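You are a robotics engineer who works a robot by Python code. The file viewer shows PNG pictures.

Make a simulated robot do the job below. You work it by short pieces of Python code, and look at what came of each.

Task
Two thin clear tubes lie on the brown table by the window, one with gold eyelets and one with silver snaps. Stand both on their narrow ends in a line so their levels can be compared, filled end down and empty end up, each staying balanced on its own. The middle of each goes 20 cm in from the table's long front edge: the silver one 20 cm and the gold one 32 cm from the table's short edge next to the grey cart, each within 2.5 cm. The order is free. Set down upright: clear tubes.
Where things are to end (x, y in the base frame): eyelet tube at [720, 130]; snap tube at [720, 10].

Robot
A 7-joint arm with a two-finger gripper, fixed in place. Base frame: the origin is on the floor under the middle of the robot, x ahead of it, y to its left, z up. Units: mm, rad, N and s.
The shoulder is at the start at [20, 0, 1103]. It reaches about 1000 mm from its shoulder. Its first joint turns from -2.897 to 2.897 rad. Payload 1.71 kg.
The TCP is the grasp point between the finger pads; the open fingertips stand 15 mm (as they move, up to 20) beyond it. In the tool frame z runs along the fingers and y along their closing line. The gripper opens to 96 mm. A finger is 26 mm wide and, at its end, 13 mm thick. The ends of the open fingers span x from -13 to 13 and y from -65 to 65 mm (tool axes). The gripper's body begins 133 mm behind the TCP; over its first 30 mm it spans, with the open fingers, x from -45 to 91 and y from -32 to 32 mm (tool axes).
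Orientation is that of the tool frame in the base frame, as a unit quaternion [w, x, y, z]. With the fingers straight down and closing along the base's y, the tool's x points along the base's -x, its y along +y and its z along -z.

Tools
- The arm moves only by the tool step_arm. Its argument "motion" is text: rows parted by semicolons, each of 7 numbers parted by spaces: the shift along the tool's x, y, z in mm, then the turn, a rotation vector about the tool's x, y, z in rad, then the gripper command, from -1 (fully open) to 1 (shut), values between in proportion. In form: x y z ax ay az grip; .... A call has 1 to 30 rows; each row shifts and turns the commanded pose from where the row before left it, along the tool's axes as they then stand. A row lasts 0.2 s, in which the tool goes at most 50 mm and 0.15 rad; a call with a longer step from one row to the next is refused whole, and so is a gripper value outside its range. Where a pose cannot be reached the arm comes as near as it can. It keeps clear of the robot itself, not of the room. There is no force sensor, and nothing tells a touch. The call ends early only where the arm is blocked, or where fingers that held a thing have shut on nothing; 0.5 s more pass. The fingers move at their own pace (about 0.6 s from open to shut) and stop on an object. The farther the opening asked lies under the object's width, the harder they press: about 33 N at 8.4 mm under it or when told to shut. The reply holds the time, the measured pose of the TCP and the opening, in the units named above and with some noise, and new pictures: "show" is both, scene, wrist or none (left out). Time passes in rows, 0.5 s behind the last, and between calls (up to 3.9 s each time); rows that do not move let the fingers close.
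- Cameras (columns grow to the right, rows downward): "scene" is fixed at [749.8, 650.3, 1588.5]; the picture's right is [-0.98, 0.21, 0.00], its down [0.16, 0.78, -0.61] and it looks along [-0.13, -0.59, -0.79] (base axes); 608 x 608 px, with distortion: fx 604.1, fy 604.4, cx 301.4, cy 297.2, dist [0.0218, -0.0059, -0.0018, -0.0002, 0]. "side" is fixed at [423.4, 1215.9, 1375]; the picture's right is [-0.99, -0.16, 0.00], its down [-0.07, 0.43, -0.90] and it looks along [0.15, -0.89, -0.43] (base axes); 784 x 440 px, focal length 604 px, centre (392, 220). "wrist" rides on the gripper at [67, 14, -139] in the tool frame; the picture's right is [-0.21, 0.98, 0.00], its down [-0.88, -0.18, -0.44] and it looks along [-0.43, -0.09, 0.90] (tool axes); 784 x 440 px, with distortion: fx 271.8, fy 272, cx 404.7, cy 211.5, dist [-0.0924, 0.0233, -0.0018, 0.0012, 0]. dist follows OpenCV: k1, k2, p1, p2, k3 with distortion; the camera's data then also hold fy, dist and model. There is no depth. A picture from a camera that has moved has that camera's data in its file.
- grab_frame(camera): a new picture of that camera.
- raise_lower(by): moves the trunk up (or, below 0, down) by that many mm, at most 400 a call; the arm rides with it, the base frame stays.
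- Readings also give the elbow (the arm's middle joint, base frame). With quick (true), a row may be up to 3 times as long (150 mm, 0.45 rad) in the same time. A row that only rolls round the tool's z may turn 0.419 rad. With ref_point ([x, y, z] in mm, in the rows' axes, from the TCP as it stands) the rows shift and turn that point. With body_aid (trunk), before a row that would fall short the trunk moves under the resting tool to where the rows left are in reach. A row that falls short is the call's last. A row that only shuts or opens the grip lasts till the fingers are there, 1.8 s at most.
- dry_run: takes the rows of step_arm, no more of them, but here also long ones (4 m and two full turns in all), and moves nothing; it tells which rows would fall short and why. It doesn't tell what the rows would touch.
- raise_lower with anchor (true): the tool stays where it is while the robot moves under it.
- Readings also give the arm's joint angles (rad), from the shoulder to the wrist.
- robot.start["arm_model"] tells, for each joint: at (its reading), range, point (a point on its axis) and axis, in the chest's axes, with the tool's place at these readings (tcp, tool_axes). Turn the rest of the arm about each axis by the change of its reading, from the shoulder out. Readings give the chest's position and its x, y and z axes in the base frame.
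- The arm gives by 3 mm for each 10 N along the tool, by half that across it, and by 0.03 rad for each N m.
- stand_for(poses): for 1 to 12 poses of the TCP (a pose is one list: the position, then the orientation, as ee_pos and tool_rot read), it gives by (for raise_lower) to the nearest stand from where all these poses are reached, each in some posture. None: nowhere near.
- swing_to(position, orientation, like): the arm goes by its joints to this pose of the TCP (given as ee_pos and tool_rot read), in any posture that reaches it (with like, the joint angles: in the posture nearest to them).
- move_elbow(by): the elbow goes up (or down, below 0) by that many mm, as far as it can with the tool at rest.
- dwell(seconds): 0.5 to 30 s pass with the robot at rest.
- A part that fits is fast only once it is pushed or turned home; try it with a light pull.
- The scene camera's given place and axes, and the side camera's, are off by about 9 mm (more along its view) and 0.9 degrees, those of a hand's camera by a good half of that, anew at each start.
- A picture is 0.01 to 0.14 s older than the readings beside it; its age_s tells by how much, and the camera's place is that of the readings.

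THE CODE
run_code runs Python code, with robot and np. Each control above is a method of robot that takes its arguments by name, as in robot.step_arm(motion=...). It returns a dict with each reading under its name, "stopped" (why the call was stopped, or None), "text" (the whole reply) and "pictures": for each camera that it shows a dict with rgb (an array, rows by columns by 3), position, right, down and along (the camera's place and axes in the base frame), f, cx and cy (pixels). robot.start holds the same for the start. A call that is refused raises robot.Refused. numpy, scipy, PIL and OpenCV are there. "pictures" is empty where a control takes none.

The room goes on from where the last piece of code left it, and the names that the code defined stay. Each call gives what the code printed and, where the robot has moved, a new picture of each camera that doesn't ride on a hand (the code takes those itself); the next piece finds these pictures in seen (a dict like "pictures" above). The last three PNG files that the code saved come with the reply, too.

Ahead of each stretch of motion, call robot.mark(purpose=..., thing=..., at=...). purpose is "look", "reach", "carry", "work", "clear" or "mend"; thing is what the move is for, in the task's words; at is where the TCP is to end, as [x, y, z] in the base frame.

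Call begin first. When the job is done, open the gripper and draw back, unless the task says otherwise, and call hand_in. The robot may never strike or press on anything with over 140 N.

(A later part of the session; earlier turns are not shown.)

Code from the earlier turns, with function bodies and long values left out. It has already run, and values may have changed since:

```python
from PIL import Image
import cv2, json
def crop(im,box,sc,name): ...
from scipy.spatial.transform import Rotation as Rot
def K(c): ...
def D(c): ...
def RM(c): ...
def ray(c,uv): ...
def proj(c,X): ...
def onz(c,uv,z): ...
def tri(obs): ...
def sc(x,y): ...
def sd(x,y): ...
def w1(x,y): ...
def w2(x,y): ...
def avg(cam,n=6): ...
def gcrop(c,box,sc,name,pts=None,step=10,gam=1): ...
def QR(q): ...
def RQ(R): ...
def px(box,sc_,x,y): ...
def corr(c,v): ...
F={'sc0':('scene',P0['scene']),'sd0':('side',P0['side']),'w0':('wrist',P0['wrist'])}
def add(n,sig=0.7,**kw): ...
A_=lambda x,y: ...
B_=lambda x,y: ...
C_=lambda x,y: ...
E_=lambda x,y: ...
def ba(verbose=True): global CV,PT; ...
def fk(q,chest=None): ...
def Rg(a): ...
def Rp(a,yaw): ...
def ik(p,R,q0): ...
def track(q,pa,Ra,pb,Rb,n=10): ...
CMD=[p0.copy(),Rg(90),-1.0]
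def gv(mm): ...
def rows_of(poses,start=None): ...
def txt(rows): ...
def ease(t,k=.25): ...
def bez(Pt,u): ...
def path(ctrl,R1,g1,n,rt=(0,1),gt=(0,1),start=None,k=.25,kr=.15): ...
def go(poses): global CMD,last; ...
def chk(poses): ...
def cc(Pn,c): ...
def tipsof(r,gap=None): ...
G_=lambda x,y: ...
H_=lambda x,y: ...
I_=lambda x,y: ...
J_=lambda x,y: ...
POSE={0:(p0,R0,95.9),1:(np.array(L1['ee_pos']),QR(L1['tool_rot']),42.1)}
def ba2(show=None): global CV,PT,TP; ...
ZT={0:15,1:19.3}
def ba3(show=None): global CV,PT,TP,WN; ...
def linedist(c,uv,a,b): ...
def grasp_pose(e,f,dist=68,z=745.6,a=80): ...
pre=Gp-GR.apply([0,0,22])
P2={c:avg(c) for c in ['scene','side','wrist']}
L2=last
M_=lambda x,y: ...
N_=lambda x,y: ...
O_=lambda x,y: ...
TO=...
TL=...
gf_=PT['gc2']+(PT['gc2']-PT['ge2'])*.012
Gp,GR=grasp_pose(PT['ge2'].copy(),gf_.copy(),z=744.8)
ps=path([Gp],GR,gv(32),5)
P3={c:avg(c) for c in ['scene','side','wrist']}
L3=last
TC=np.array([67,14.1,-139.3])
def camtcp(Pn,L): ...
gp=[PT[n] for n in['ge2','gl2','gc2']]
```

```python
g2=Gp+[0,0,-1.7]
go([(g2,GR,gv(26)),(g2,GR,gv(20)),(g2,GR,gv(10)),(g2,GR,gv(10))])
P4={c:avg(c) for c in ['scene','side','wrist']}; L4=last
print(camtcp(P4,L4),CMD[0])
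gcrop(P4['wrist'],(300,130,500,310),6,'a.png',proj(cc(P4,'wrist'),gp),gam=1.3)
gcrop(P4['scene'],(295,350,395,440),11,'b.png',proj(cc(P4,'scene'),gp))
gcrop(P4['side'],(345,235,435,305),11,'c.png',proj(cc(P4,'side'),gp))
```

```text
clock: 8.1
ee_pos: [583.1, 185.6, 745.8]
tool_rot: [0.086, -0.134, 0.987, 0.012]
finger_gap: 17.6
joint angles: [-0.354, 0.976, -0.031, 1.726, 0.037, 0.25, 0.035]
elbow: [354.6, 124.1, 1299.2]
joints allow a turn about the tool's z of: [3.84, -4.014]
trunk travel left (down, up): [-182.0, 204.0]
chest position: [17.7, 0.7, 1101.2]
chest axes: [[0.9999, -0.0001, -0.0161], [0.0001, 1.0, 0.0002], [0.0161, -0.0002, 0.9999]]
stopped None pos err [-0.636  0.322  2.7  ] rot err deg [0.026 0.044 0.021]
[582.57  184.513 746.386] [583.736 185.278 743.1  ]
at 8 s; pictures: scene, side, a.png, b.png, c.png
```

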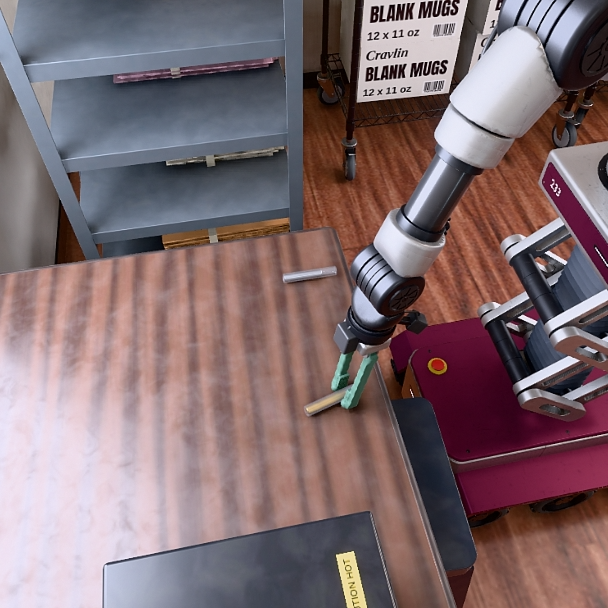

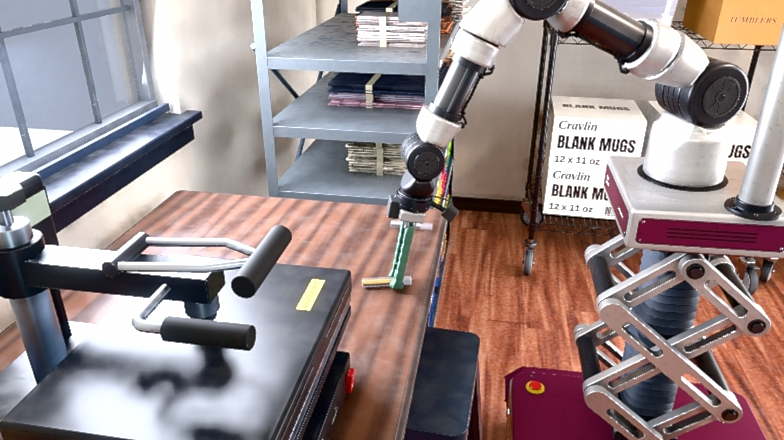

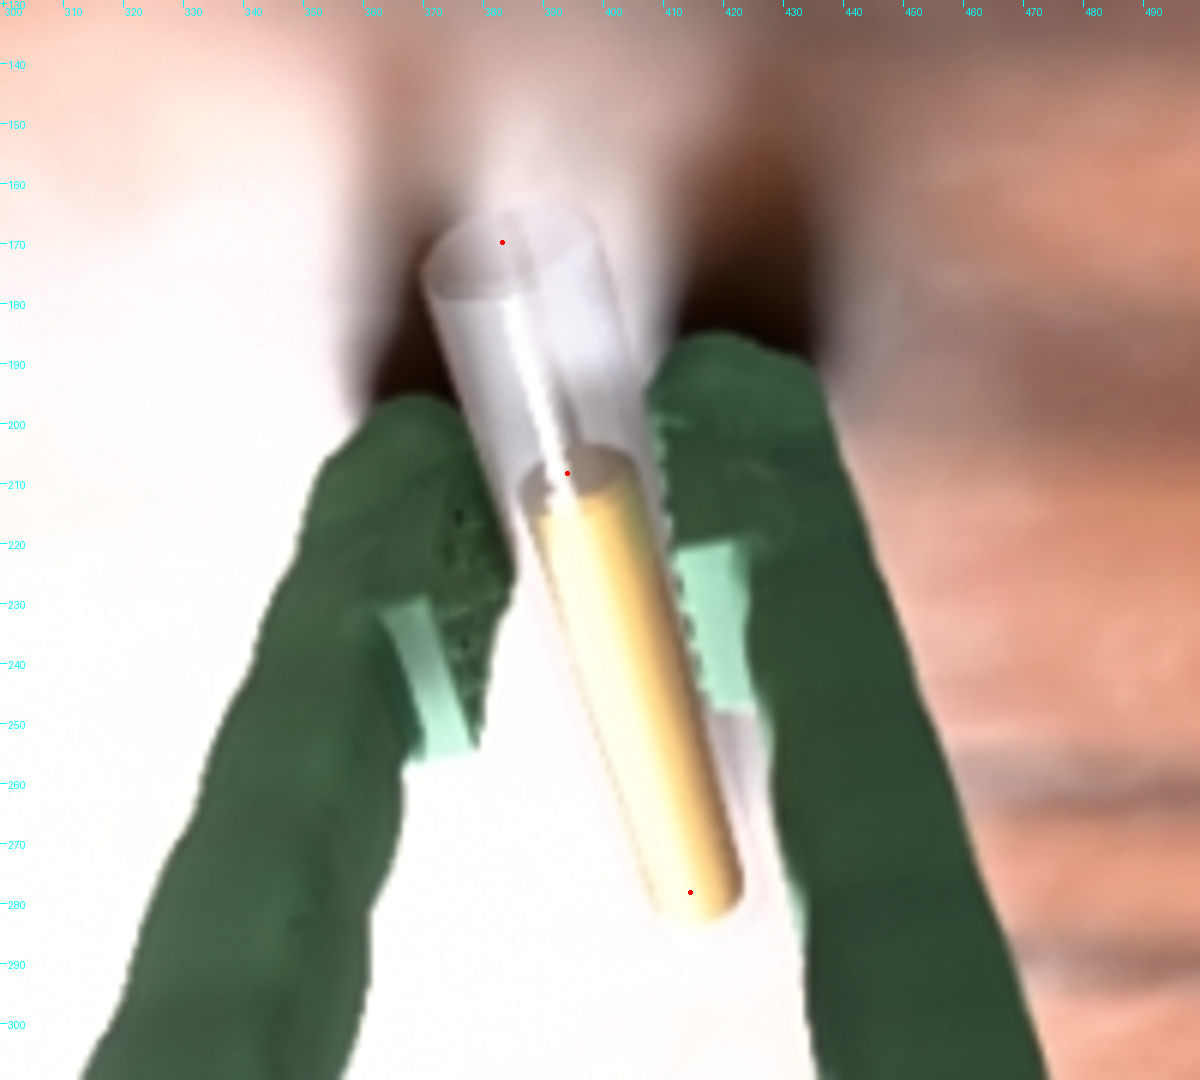

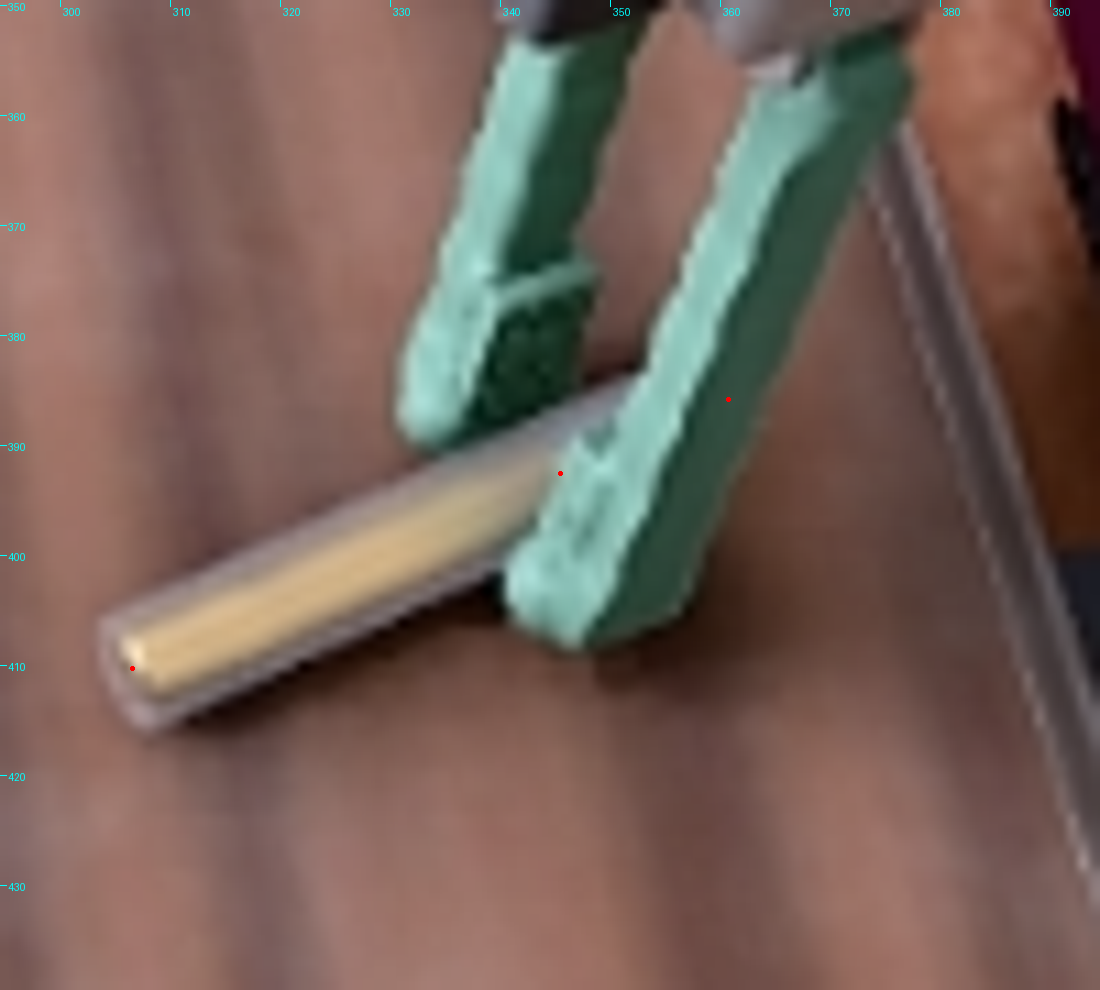

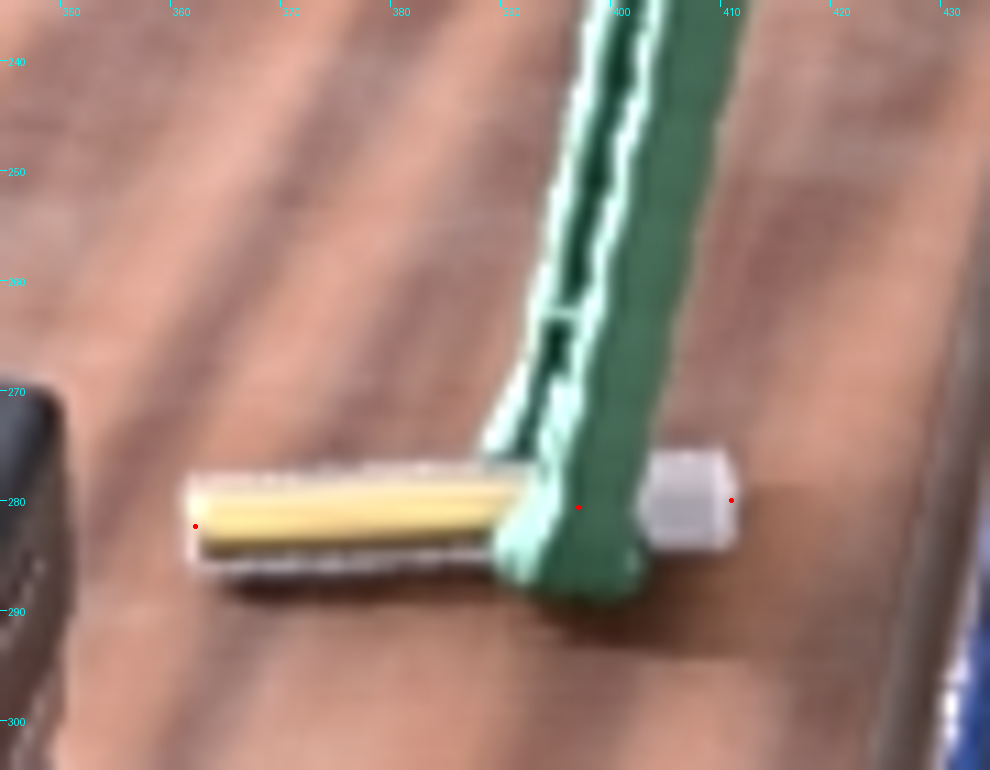

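```python
TZ=724.7
BOT=Rg(80).inv().apply([71.2,0,-12.5])  # tube's bottom centre in the tool frame
UP=Rg(80).inv().apply([-1,0,0])
PR=Rp(80,150); Pp=np.array([720,130,TZ])-PR.apply(BOT); print(Pp,PR.apply(UP))
ps=path([CMD[0]+[0,0,110],Pp+[0,0,75],Pp+[0,0,14]],PR,gv(10),26,rt=(.08,.92),k=.15)
chk(ps)
for p,R,g in ps[::2]: print(p.round(),'bot',(p+R.apply(BOT)).round(),'wrist',(p+R.apply([0,0,-257])).round(),'cam',(p+R.apply([91,14,-145])).round(),'under',(p+R.apply([-45,0,-133])).round())
```

```text
[709.175 136.25  795.9  ] [ 0. -0.  1.]
26 rows max 12.63046552930572 0.13942531030164812
every row is in reach
[584. 185. 745.] bot [652. 204. 733.] wrist [541. 173. 998.] cam [469. 168. 872.] under [604. 191. 884.]
[585. 185. 760.] bot [653. 205. 747.] wrist [ 542.  176. 1013.] cam [471. 168. 887.] under [605. 193. 898.]
[590. 183. 783.] bot [656. 208. 767.] wrist [ 551.  199. 1037.] cam [480. 169. 914.] under [611. 209. 920.]
[600. 179. 804.] bot [660. 212. 780.] wrist [ 561.  239. 1051.] cam [496. 172. 940.] under [617. 235. 932.]
[614. 173. 821.] bot [666. 211. 788.] wrist [ 565.  274. 1052.] cam [513. 175. 960.] under [620. 257. 933.]
[630. 167. 833.] bot [673. 207. 791.] wrist [ 564.  302. 1042.] cam [531. 179. 973.] under [621. 272. 926.]
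[646. 161. 841.] bot [682. 198. 790.] wrist [ 558.  321. 1021.] cam [549. 182. 980.] under [619. 278. 912.]
[663. 154. 844.] bot [691. 186. 786.] wrist [548. 328. 994.] cam [564. 185. 981.] under [614. 277. 892.]
[679. 148. 844.] bot [699. 172. 779.] wrist [533. 325. 961.] cam [577. 187. 976.] under [608. 267. 869.]
[693. 143. 839.] bot [708. 156. 770.] wrist [517. 310. 925.] cam [586. 189. 966.] under [600. 249. 843.]
[703. 139. 831.] bot [714. 141. 759.] wrist [499. 285. 890.] cam [590. 189. 950.] under [592. 225. 818.]
[708. 137. 819.] bot [719. 131. 748.] wrist [490. 265. 865.] cam [592. 188. 934.] under [589. 208. 798.]
[709. 136. 811.] bot [720. 130. 740.] wrist [490. 263. 856.] cam [592. 188. 926.] under [589. 206. 790.]
at 8 s; pictures: scene, side
```

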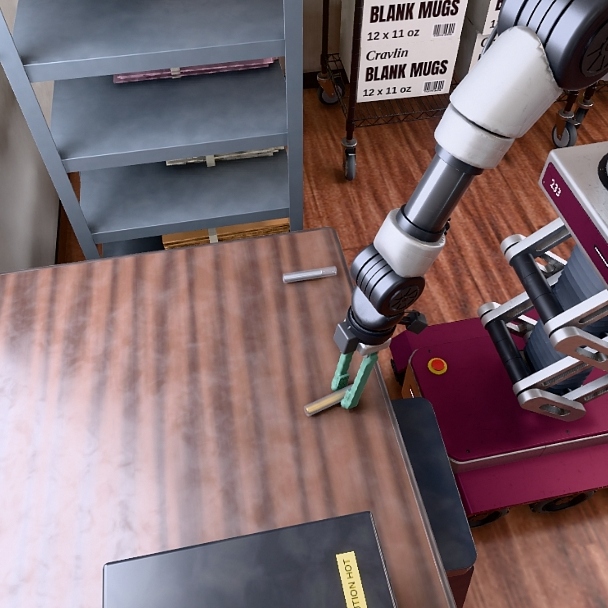

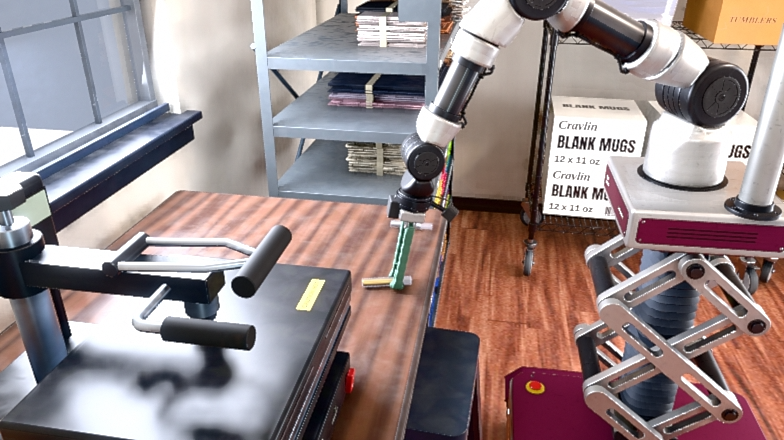

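```python
robot.mark(purpose='carry',thing='eyelet tube',at=Pp.round().tolist())
go(ps)
P5={c:avg(c) for c in ['scene','side','wrist']}; L5=last
print(camtcp(P5,L5),CMD[0])
def views(Pn,L,xy):
    p=np.array(L['ee_pos']);R=QR(L['tool_rot']); tp=[p+R.apply(BOT),p+R.apply(BOT+100*UP),[xy[0],xy[1],TZ]]
    gcrop(Pn['wrist'],(300,130,500,310),6,'a.png',proj(cc(Pn,'wrist'),tp),gam=1.3)
    for c,n in [('scene','b.png'),('side','c.png')]:
        u,v=proj(cc(Pn,c),[xy[0],xy[1],TZ+50])[0].round().astype(int); box=(int(u)-35,int(v)-45,int(u)+45,int(v)+45); print(c,box)
        gcrop(Pn[c],box,11,n,proj(cc(Pn,c),tp))
views(P5,L5,(720,130))
```

```text
clock: 14.0
ee_pos: [709.0, 136.9, 809.8]
tool_rot: [0.167, 0.74, -0.201, 0.62]
finger_gap: 17.6
joint angles: [-1.126, 1.592, -0.915, 1.576, -1.422, 0.497, -0.084]
elbow: [220.0, 350.7, 1067.8]
joints allow a turn about the tool's z of: [4.887, -2.793]
trunk travel left (down, up): [-182.0, 204.0]
chest position: [19.0, 0.5, 1102.2]
chest axes: [[0.9999, -0.0001, -0.0167], [0.0001, 1.0, -0.0001], [0.0167, 0.0001, 0.9999]]
stopped None pos err [-0.175  0.65  -0.1  ] rot err deg [ 0.162  0.041 -0.292]
[708.555 135.501 811.102] [709.175 136.25  809.9  ]
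scene (220, 319, 300, 409)
side (302, 199, 382, 289)
at 14 s; pictures: scene, side, a.png, b.png, c.png
```

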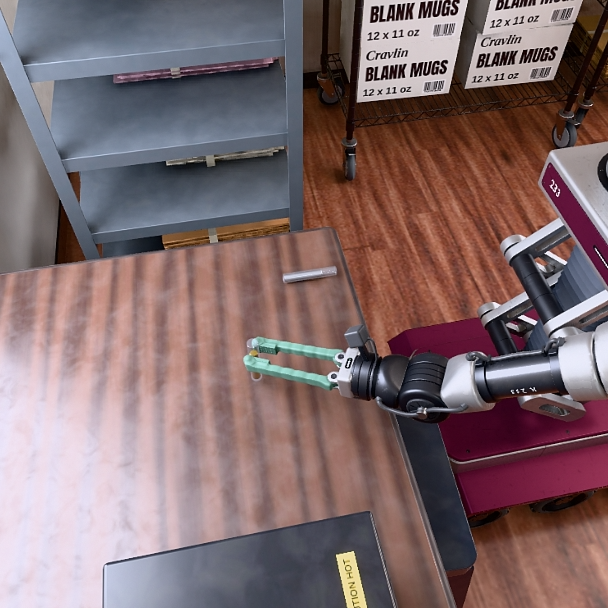

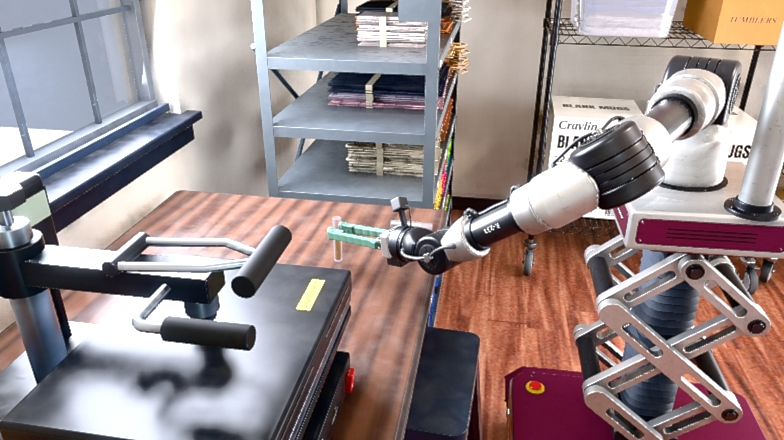

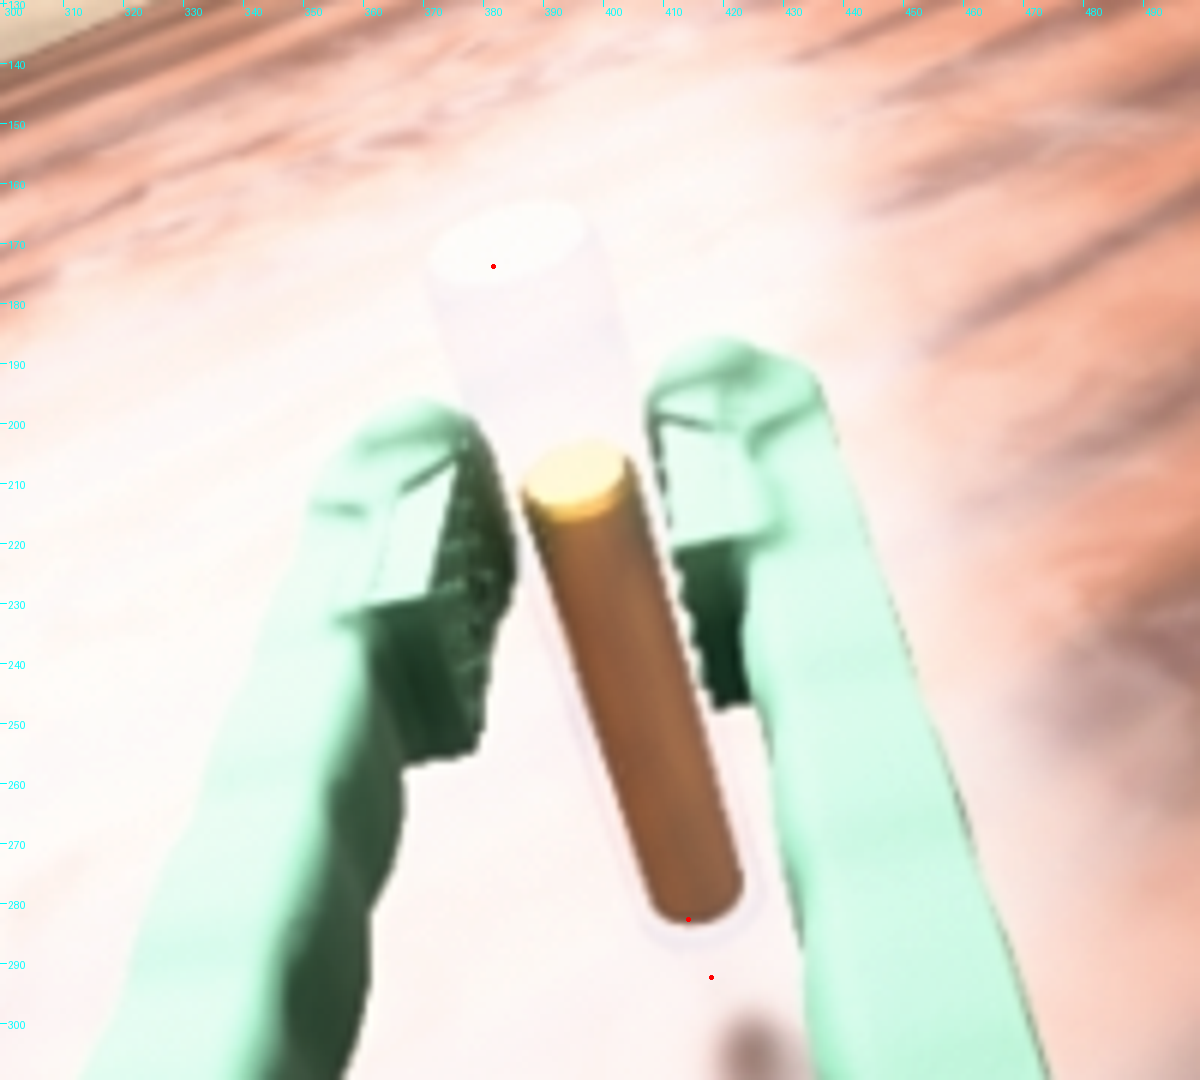

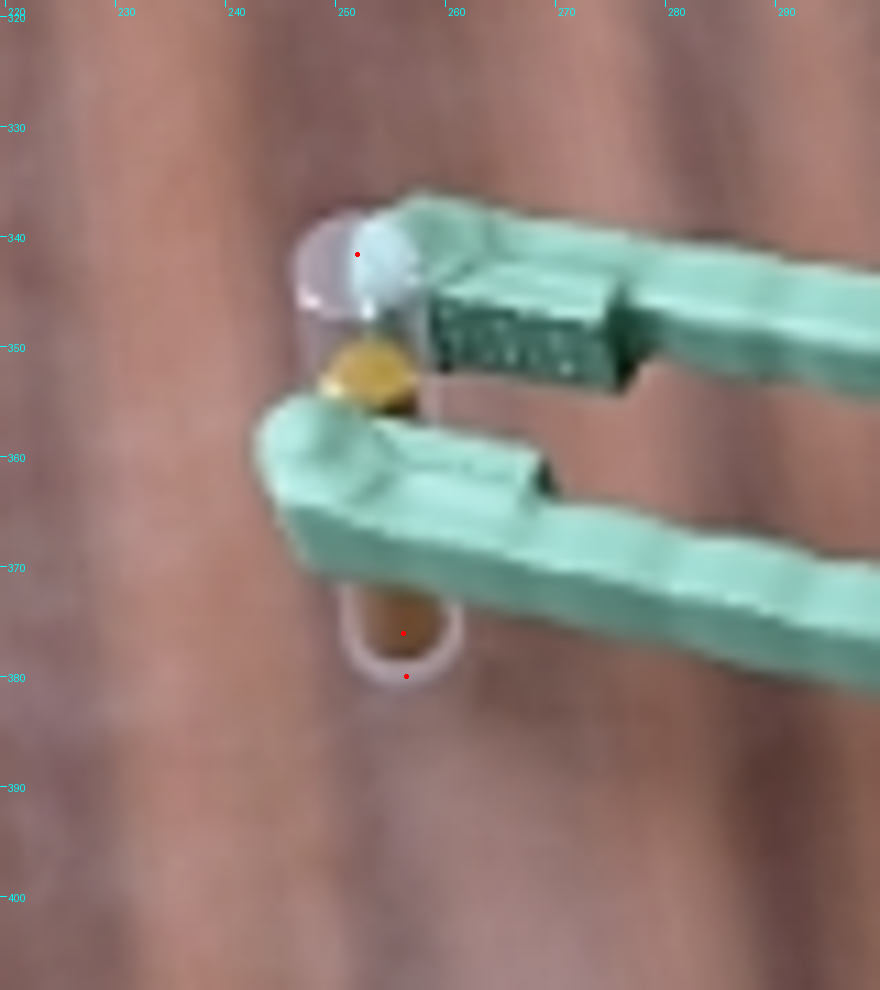

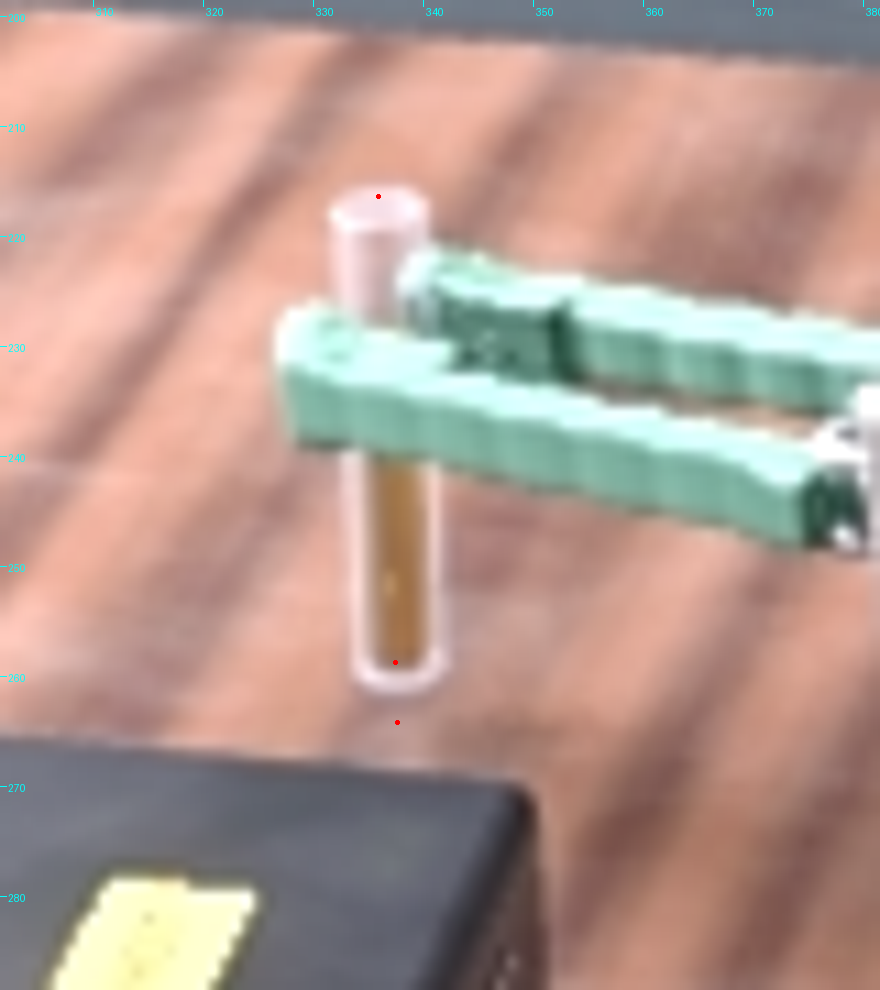

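```python
go(path([Pp+[0,0,-.6]],PR,gv(10),6,k=.45))
P6={c:avg(c) for c in ['scene','side','wrist']}; L6=last
print(camtcp(P6,L6),CMD[0], P6['wrist']['position']-P5['wrist']['position'],P6['wrist']['along']-P5['wrist']['along'])
views(P6,L6,(720,130))
```

```text
clock: 15.5
ee_pos: [708.7, 137.4, 795.9]
tool_rot: [0.166, 0.739, -0.2, 0.622]
finger_gap: 17.6
joint angles: [-1.117, 1.616, -0.899, 1.55, -1.407, 0.517, -0.086]
elbow: [220.7, 347.7, 1059.7]
joints allow a turn about the tool's z of: [4.712, -2.793]
trunk travel left (down, up): [-182.0, 204.0]
chest position: [18.6, 0.4, 1102.2]
chest axes: [[0.9999, -0.0001, -0.0163], [0.0001, 1.0, 0.0], [0.0163, 0.0, 0.9999]]
stopped None pos err [-0.475  1.15   0.6  ] rot err deg [ 0.111 -0.203 -0.121]
[707.591 136.066 796.341] [709.175 136.25  795.3  ] [ -1.5   0.3 -15.3] [ 0.002 -0.002  0.004]
scene (220, 319, 300, 409)
side (302, 199, 382, 289)
at 16 s; pictures: scene, side, a.png, b.png, c.png
```

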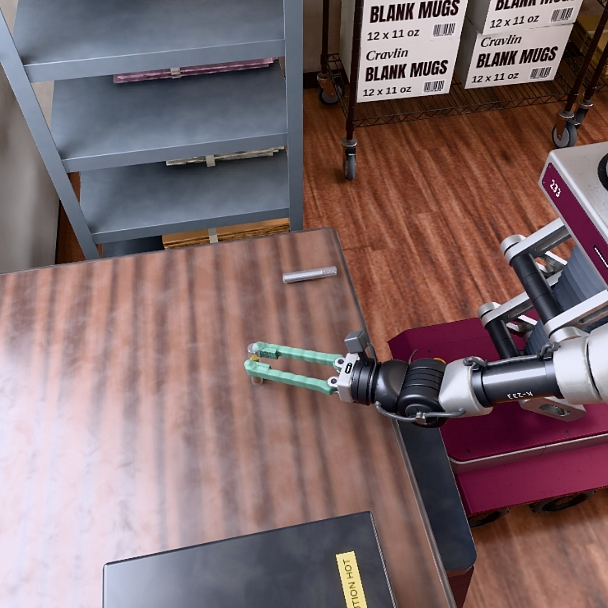

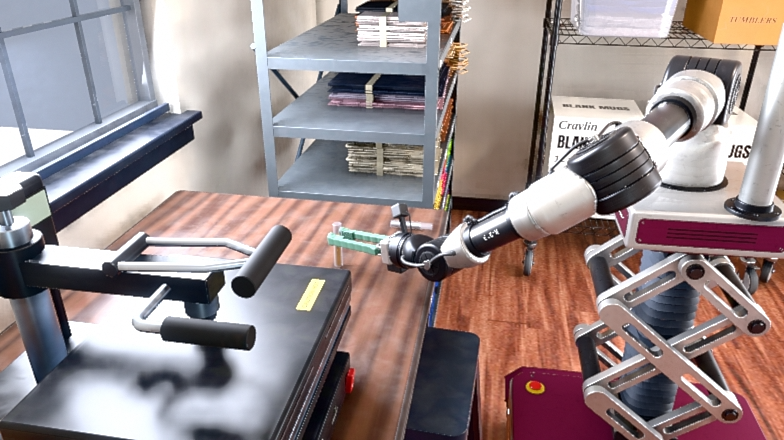

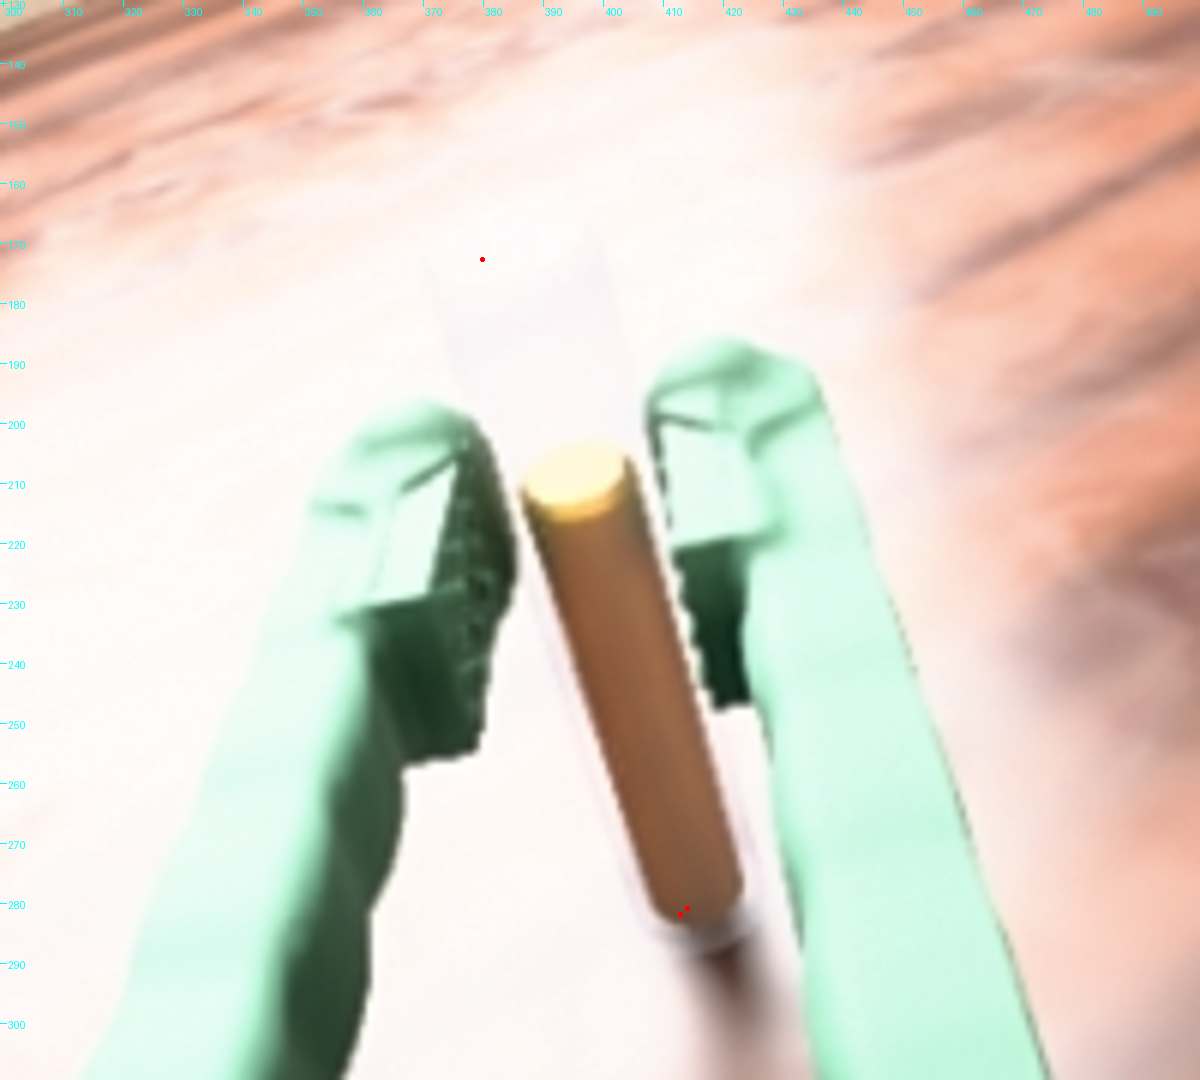

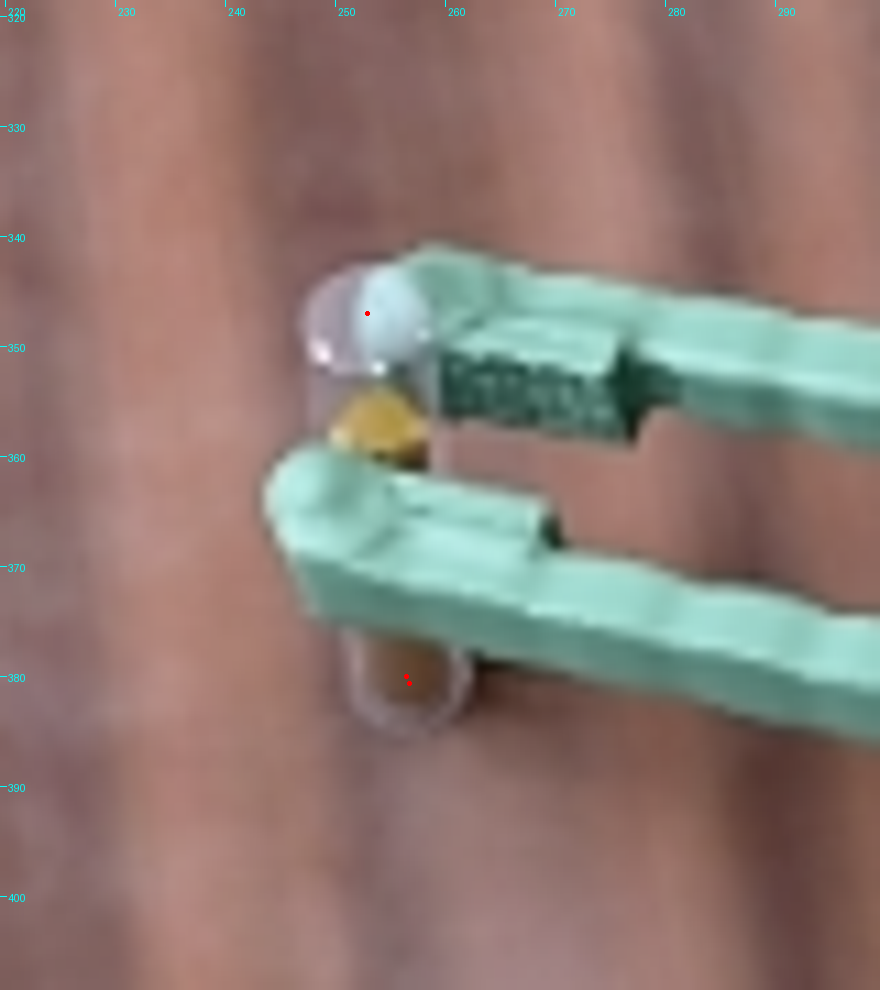

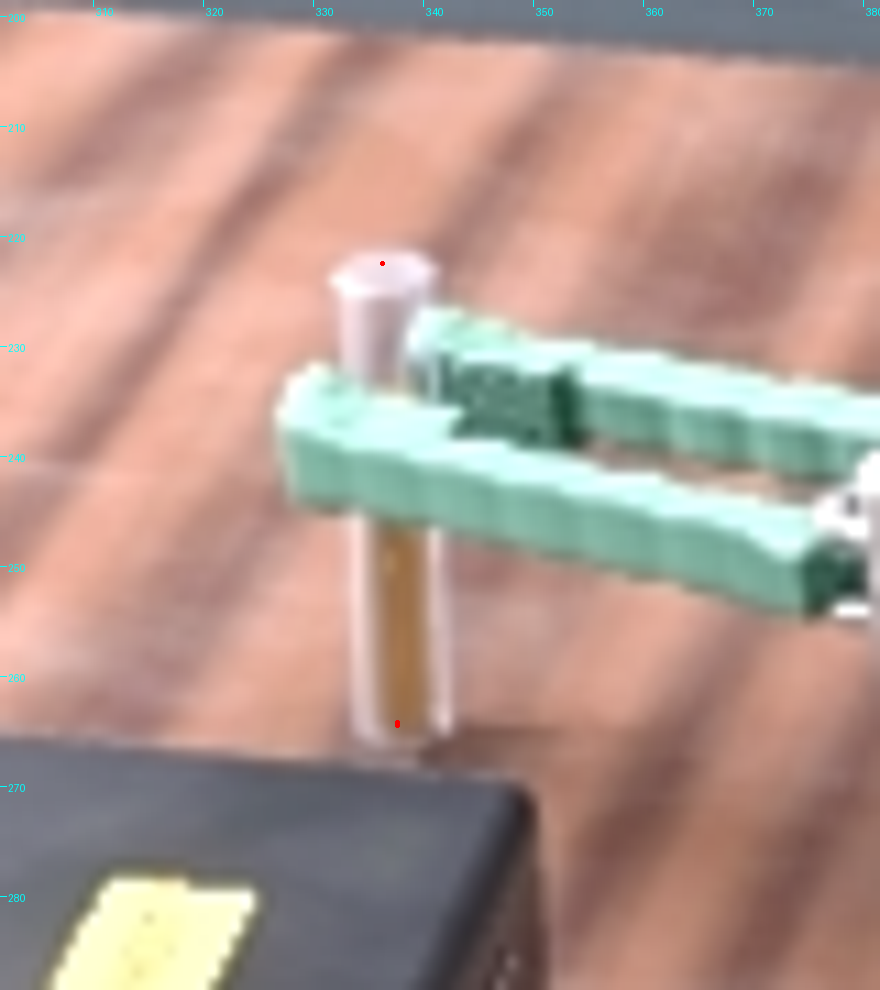

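```python
def side_by(Ps,c,box,sc_,name,gam=1):
    Is=[gcrop(Pn[c],box,sc_,name,gam=gam) for Pn in Ps]; W=Image.new('RGB',(sum(I.width for I in Is),Is[0].height))
    for i,I in enumerate(Is): W.paste(I,(i*I.width,0))
    W.save(name)
side_by([P5,P6],'wrist',(395,260,445,330),14,'a.png',gam=2)
side_by([P5,P6],'side',(322,245,362,275),18,'b.png')
# true drop of the finger tip and of the wrist in the fixed pictures
def shift(Pa,Pb,c,box,m=14):
    f=lambda Pn:(Pn[c]['rgb'][...,1].astype(np.float32)-Pn[c]['rgb'][...,0])
    a=cv2.resize(f(Pa)[box[1]:box[3],box[0]:box[2]],None,fx=10,fy=10,interpolation=cv2.INTER_CUBIC); b=cv2.resize(f(Pb)[box[1]-m:box[3]+m,box[0]-m:box[2]+m],None,fx=10,fy=10,interpolation=cv2.INTER_CUBIC)
    _,v,_,l=cv2.minMaxLoc(cv2.matchTemplate(b,a,cv2.TM_CCOEFF_NORMED)); return np.array(l)/10-m,round(v,3)
for c,box in [('side',(324,219,355,244)),('scene',(240,334,280,376))]:
    print(c,shift(P5,P6,c,box),np.diff(proj(cc(P5,c),[Pp+[0,0,14],Pp+[0,0,-.6]]),axis=0))
```

```text
side (array([0.2, 5.8]), 0.992) [[0.209 6.262]]
scene (array([0.8, 4.7]), 0.998) [[0.521 5.107]]
at 16 s; pictures: a.png, b.png
```

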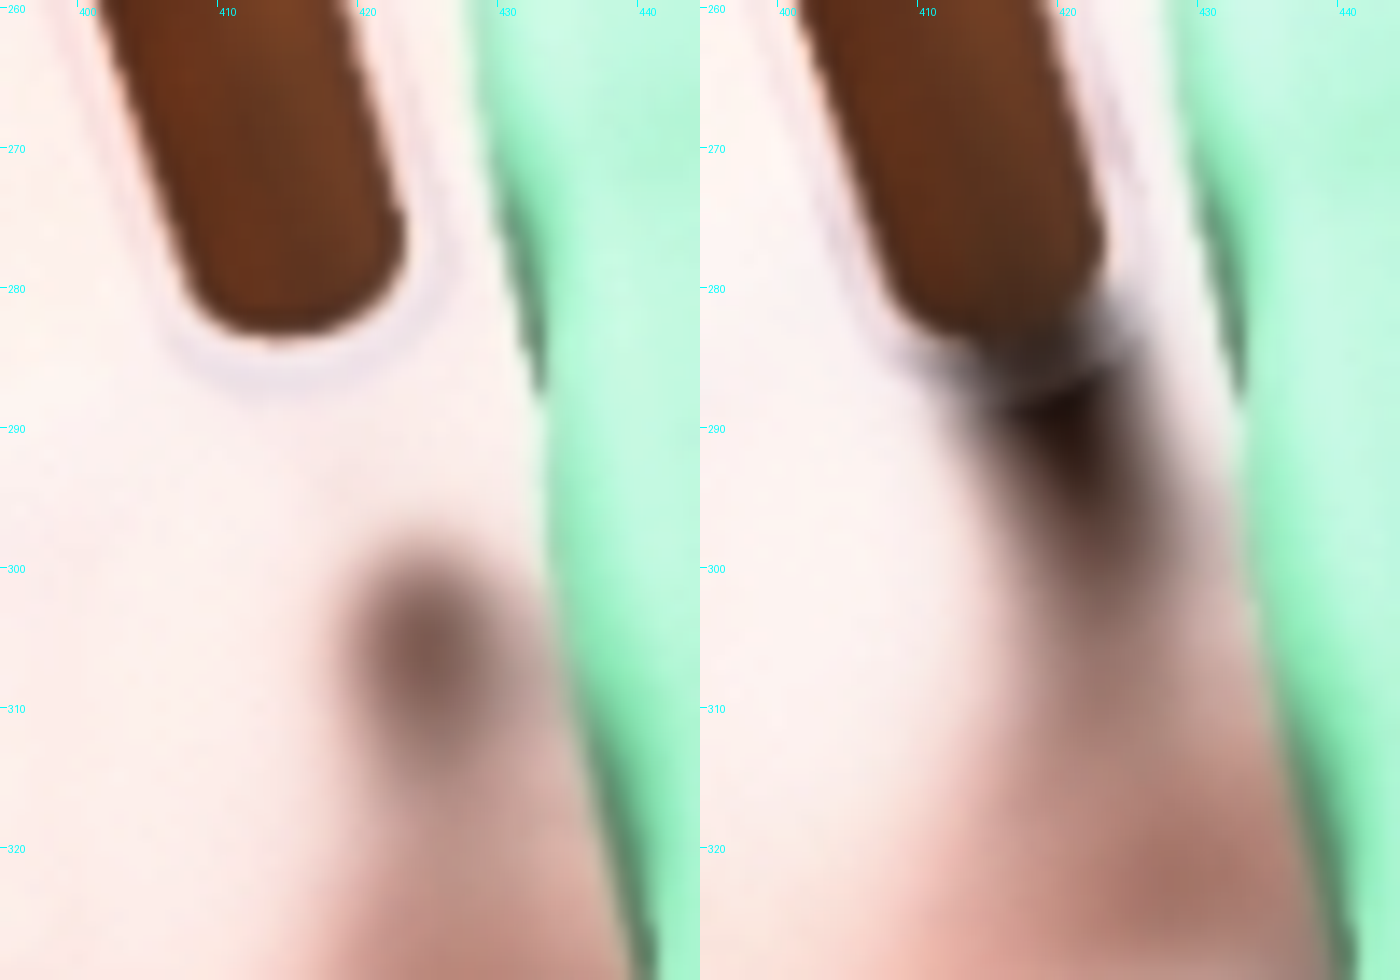

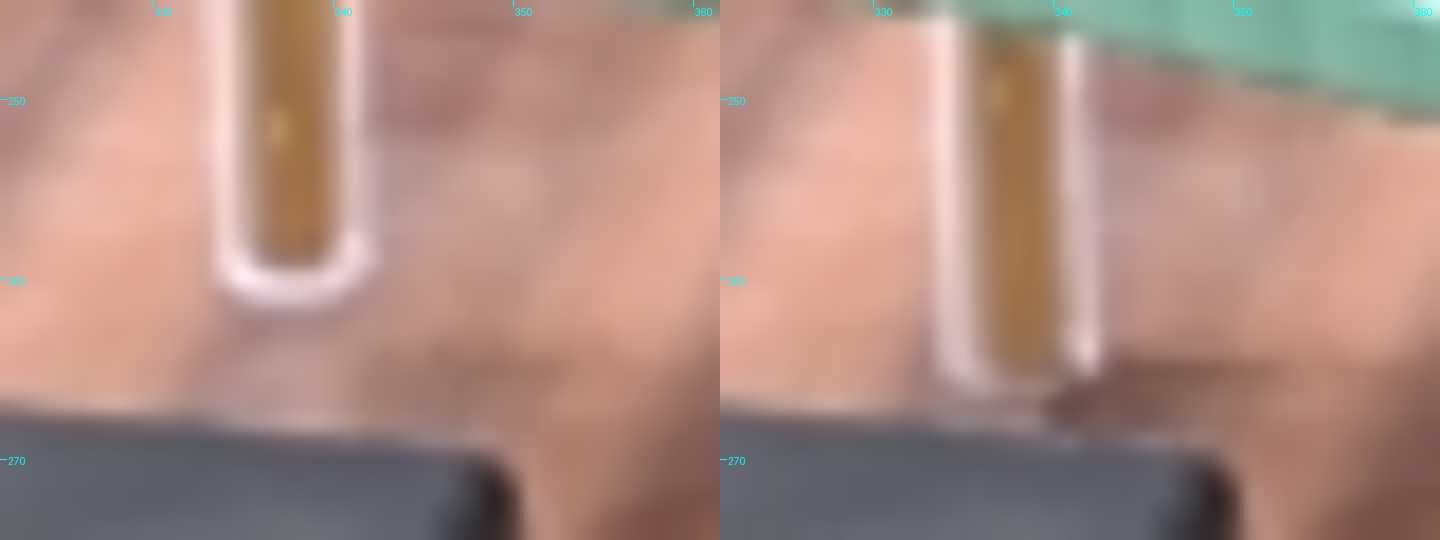

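```python
back=CMD[0]+PR.apply([0,0,-50])
robot.mark(purpose='clear',thing='eyelet tube',at=back.round().tolist())
h=CMD[0].copy()
go([(h,PR,gv(g)) for g in (16,21,28,36,44)])
P7={c:avg(c) for c in ['scene','side','wrist']}; L7=last
views(P7,L7,(720,130))
```

```text
clock: 17.5
ee_pos: [707.7, 137.4, 796.2]
tool_rot: [0.165, 0.741, -0.199, 0.62]
finger_gap: 44.1
joint angles: [-1.119, 1.616, -0.901, 1.553, -1.412, 0.51, -0.08]
elbow: [220.7, 347.7, 1059.7]
joints allow a turn about the tool's z of: [4.712, -2.793]
trunk travel left (down, up): [-182.0, 204.0]
chest position: [19.1, 0.5, 1102.2]
chest axes: [[0.9999, -0.0001, -0.0168], [0.0001, 1.0, -0.0001], [0.0168, 0.0001, 0.9999]]
stopped None pos err [-1.475  1.15   0.9  ] rot err deg [0.208 0.105 0.042]
scene (220, 319, 300, 409)
side (302, 199, 382, 289)
at 18 s; pictures: scene, side, a.png, b.png, c.png
```

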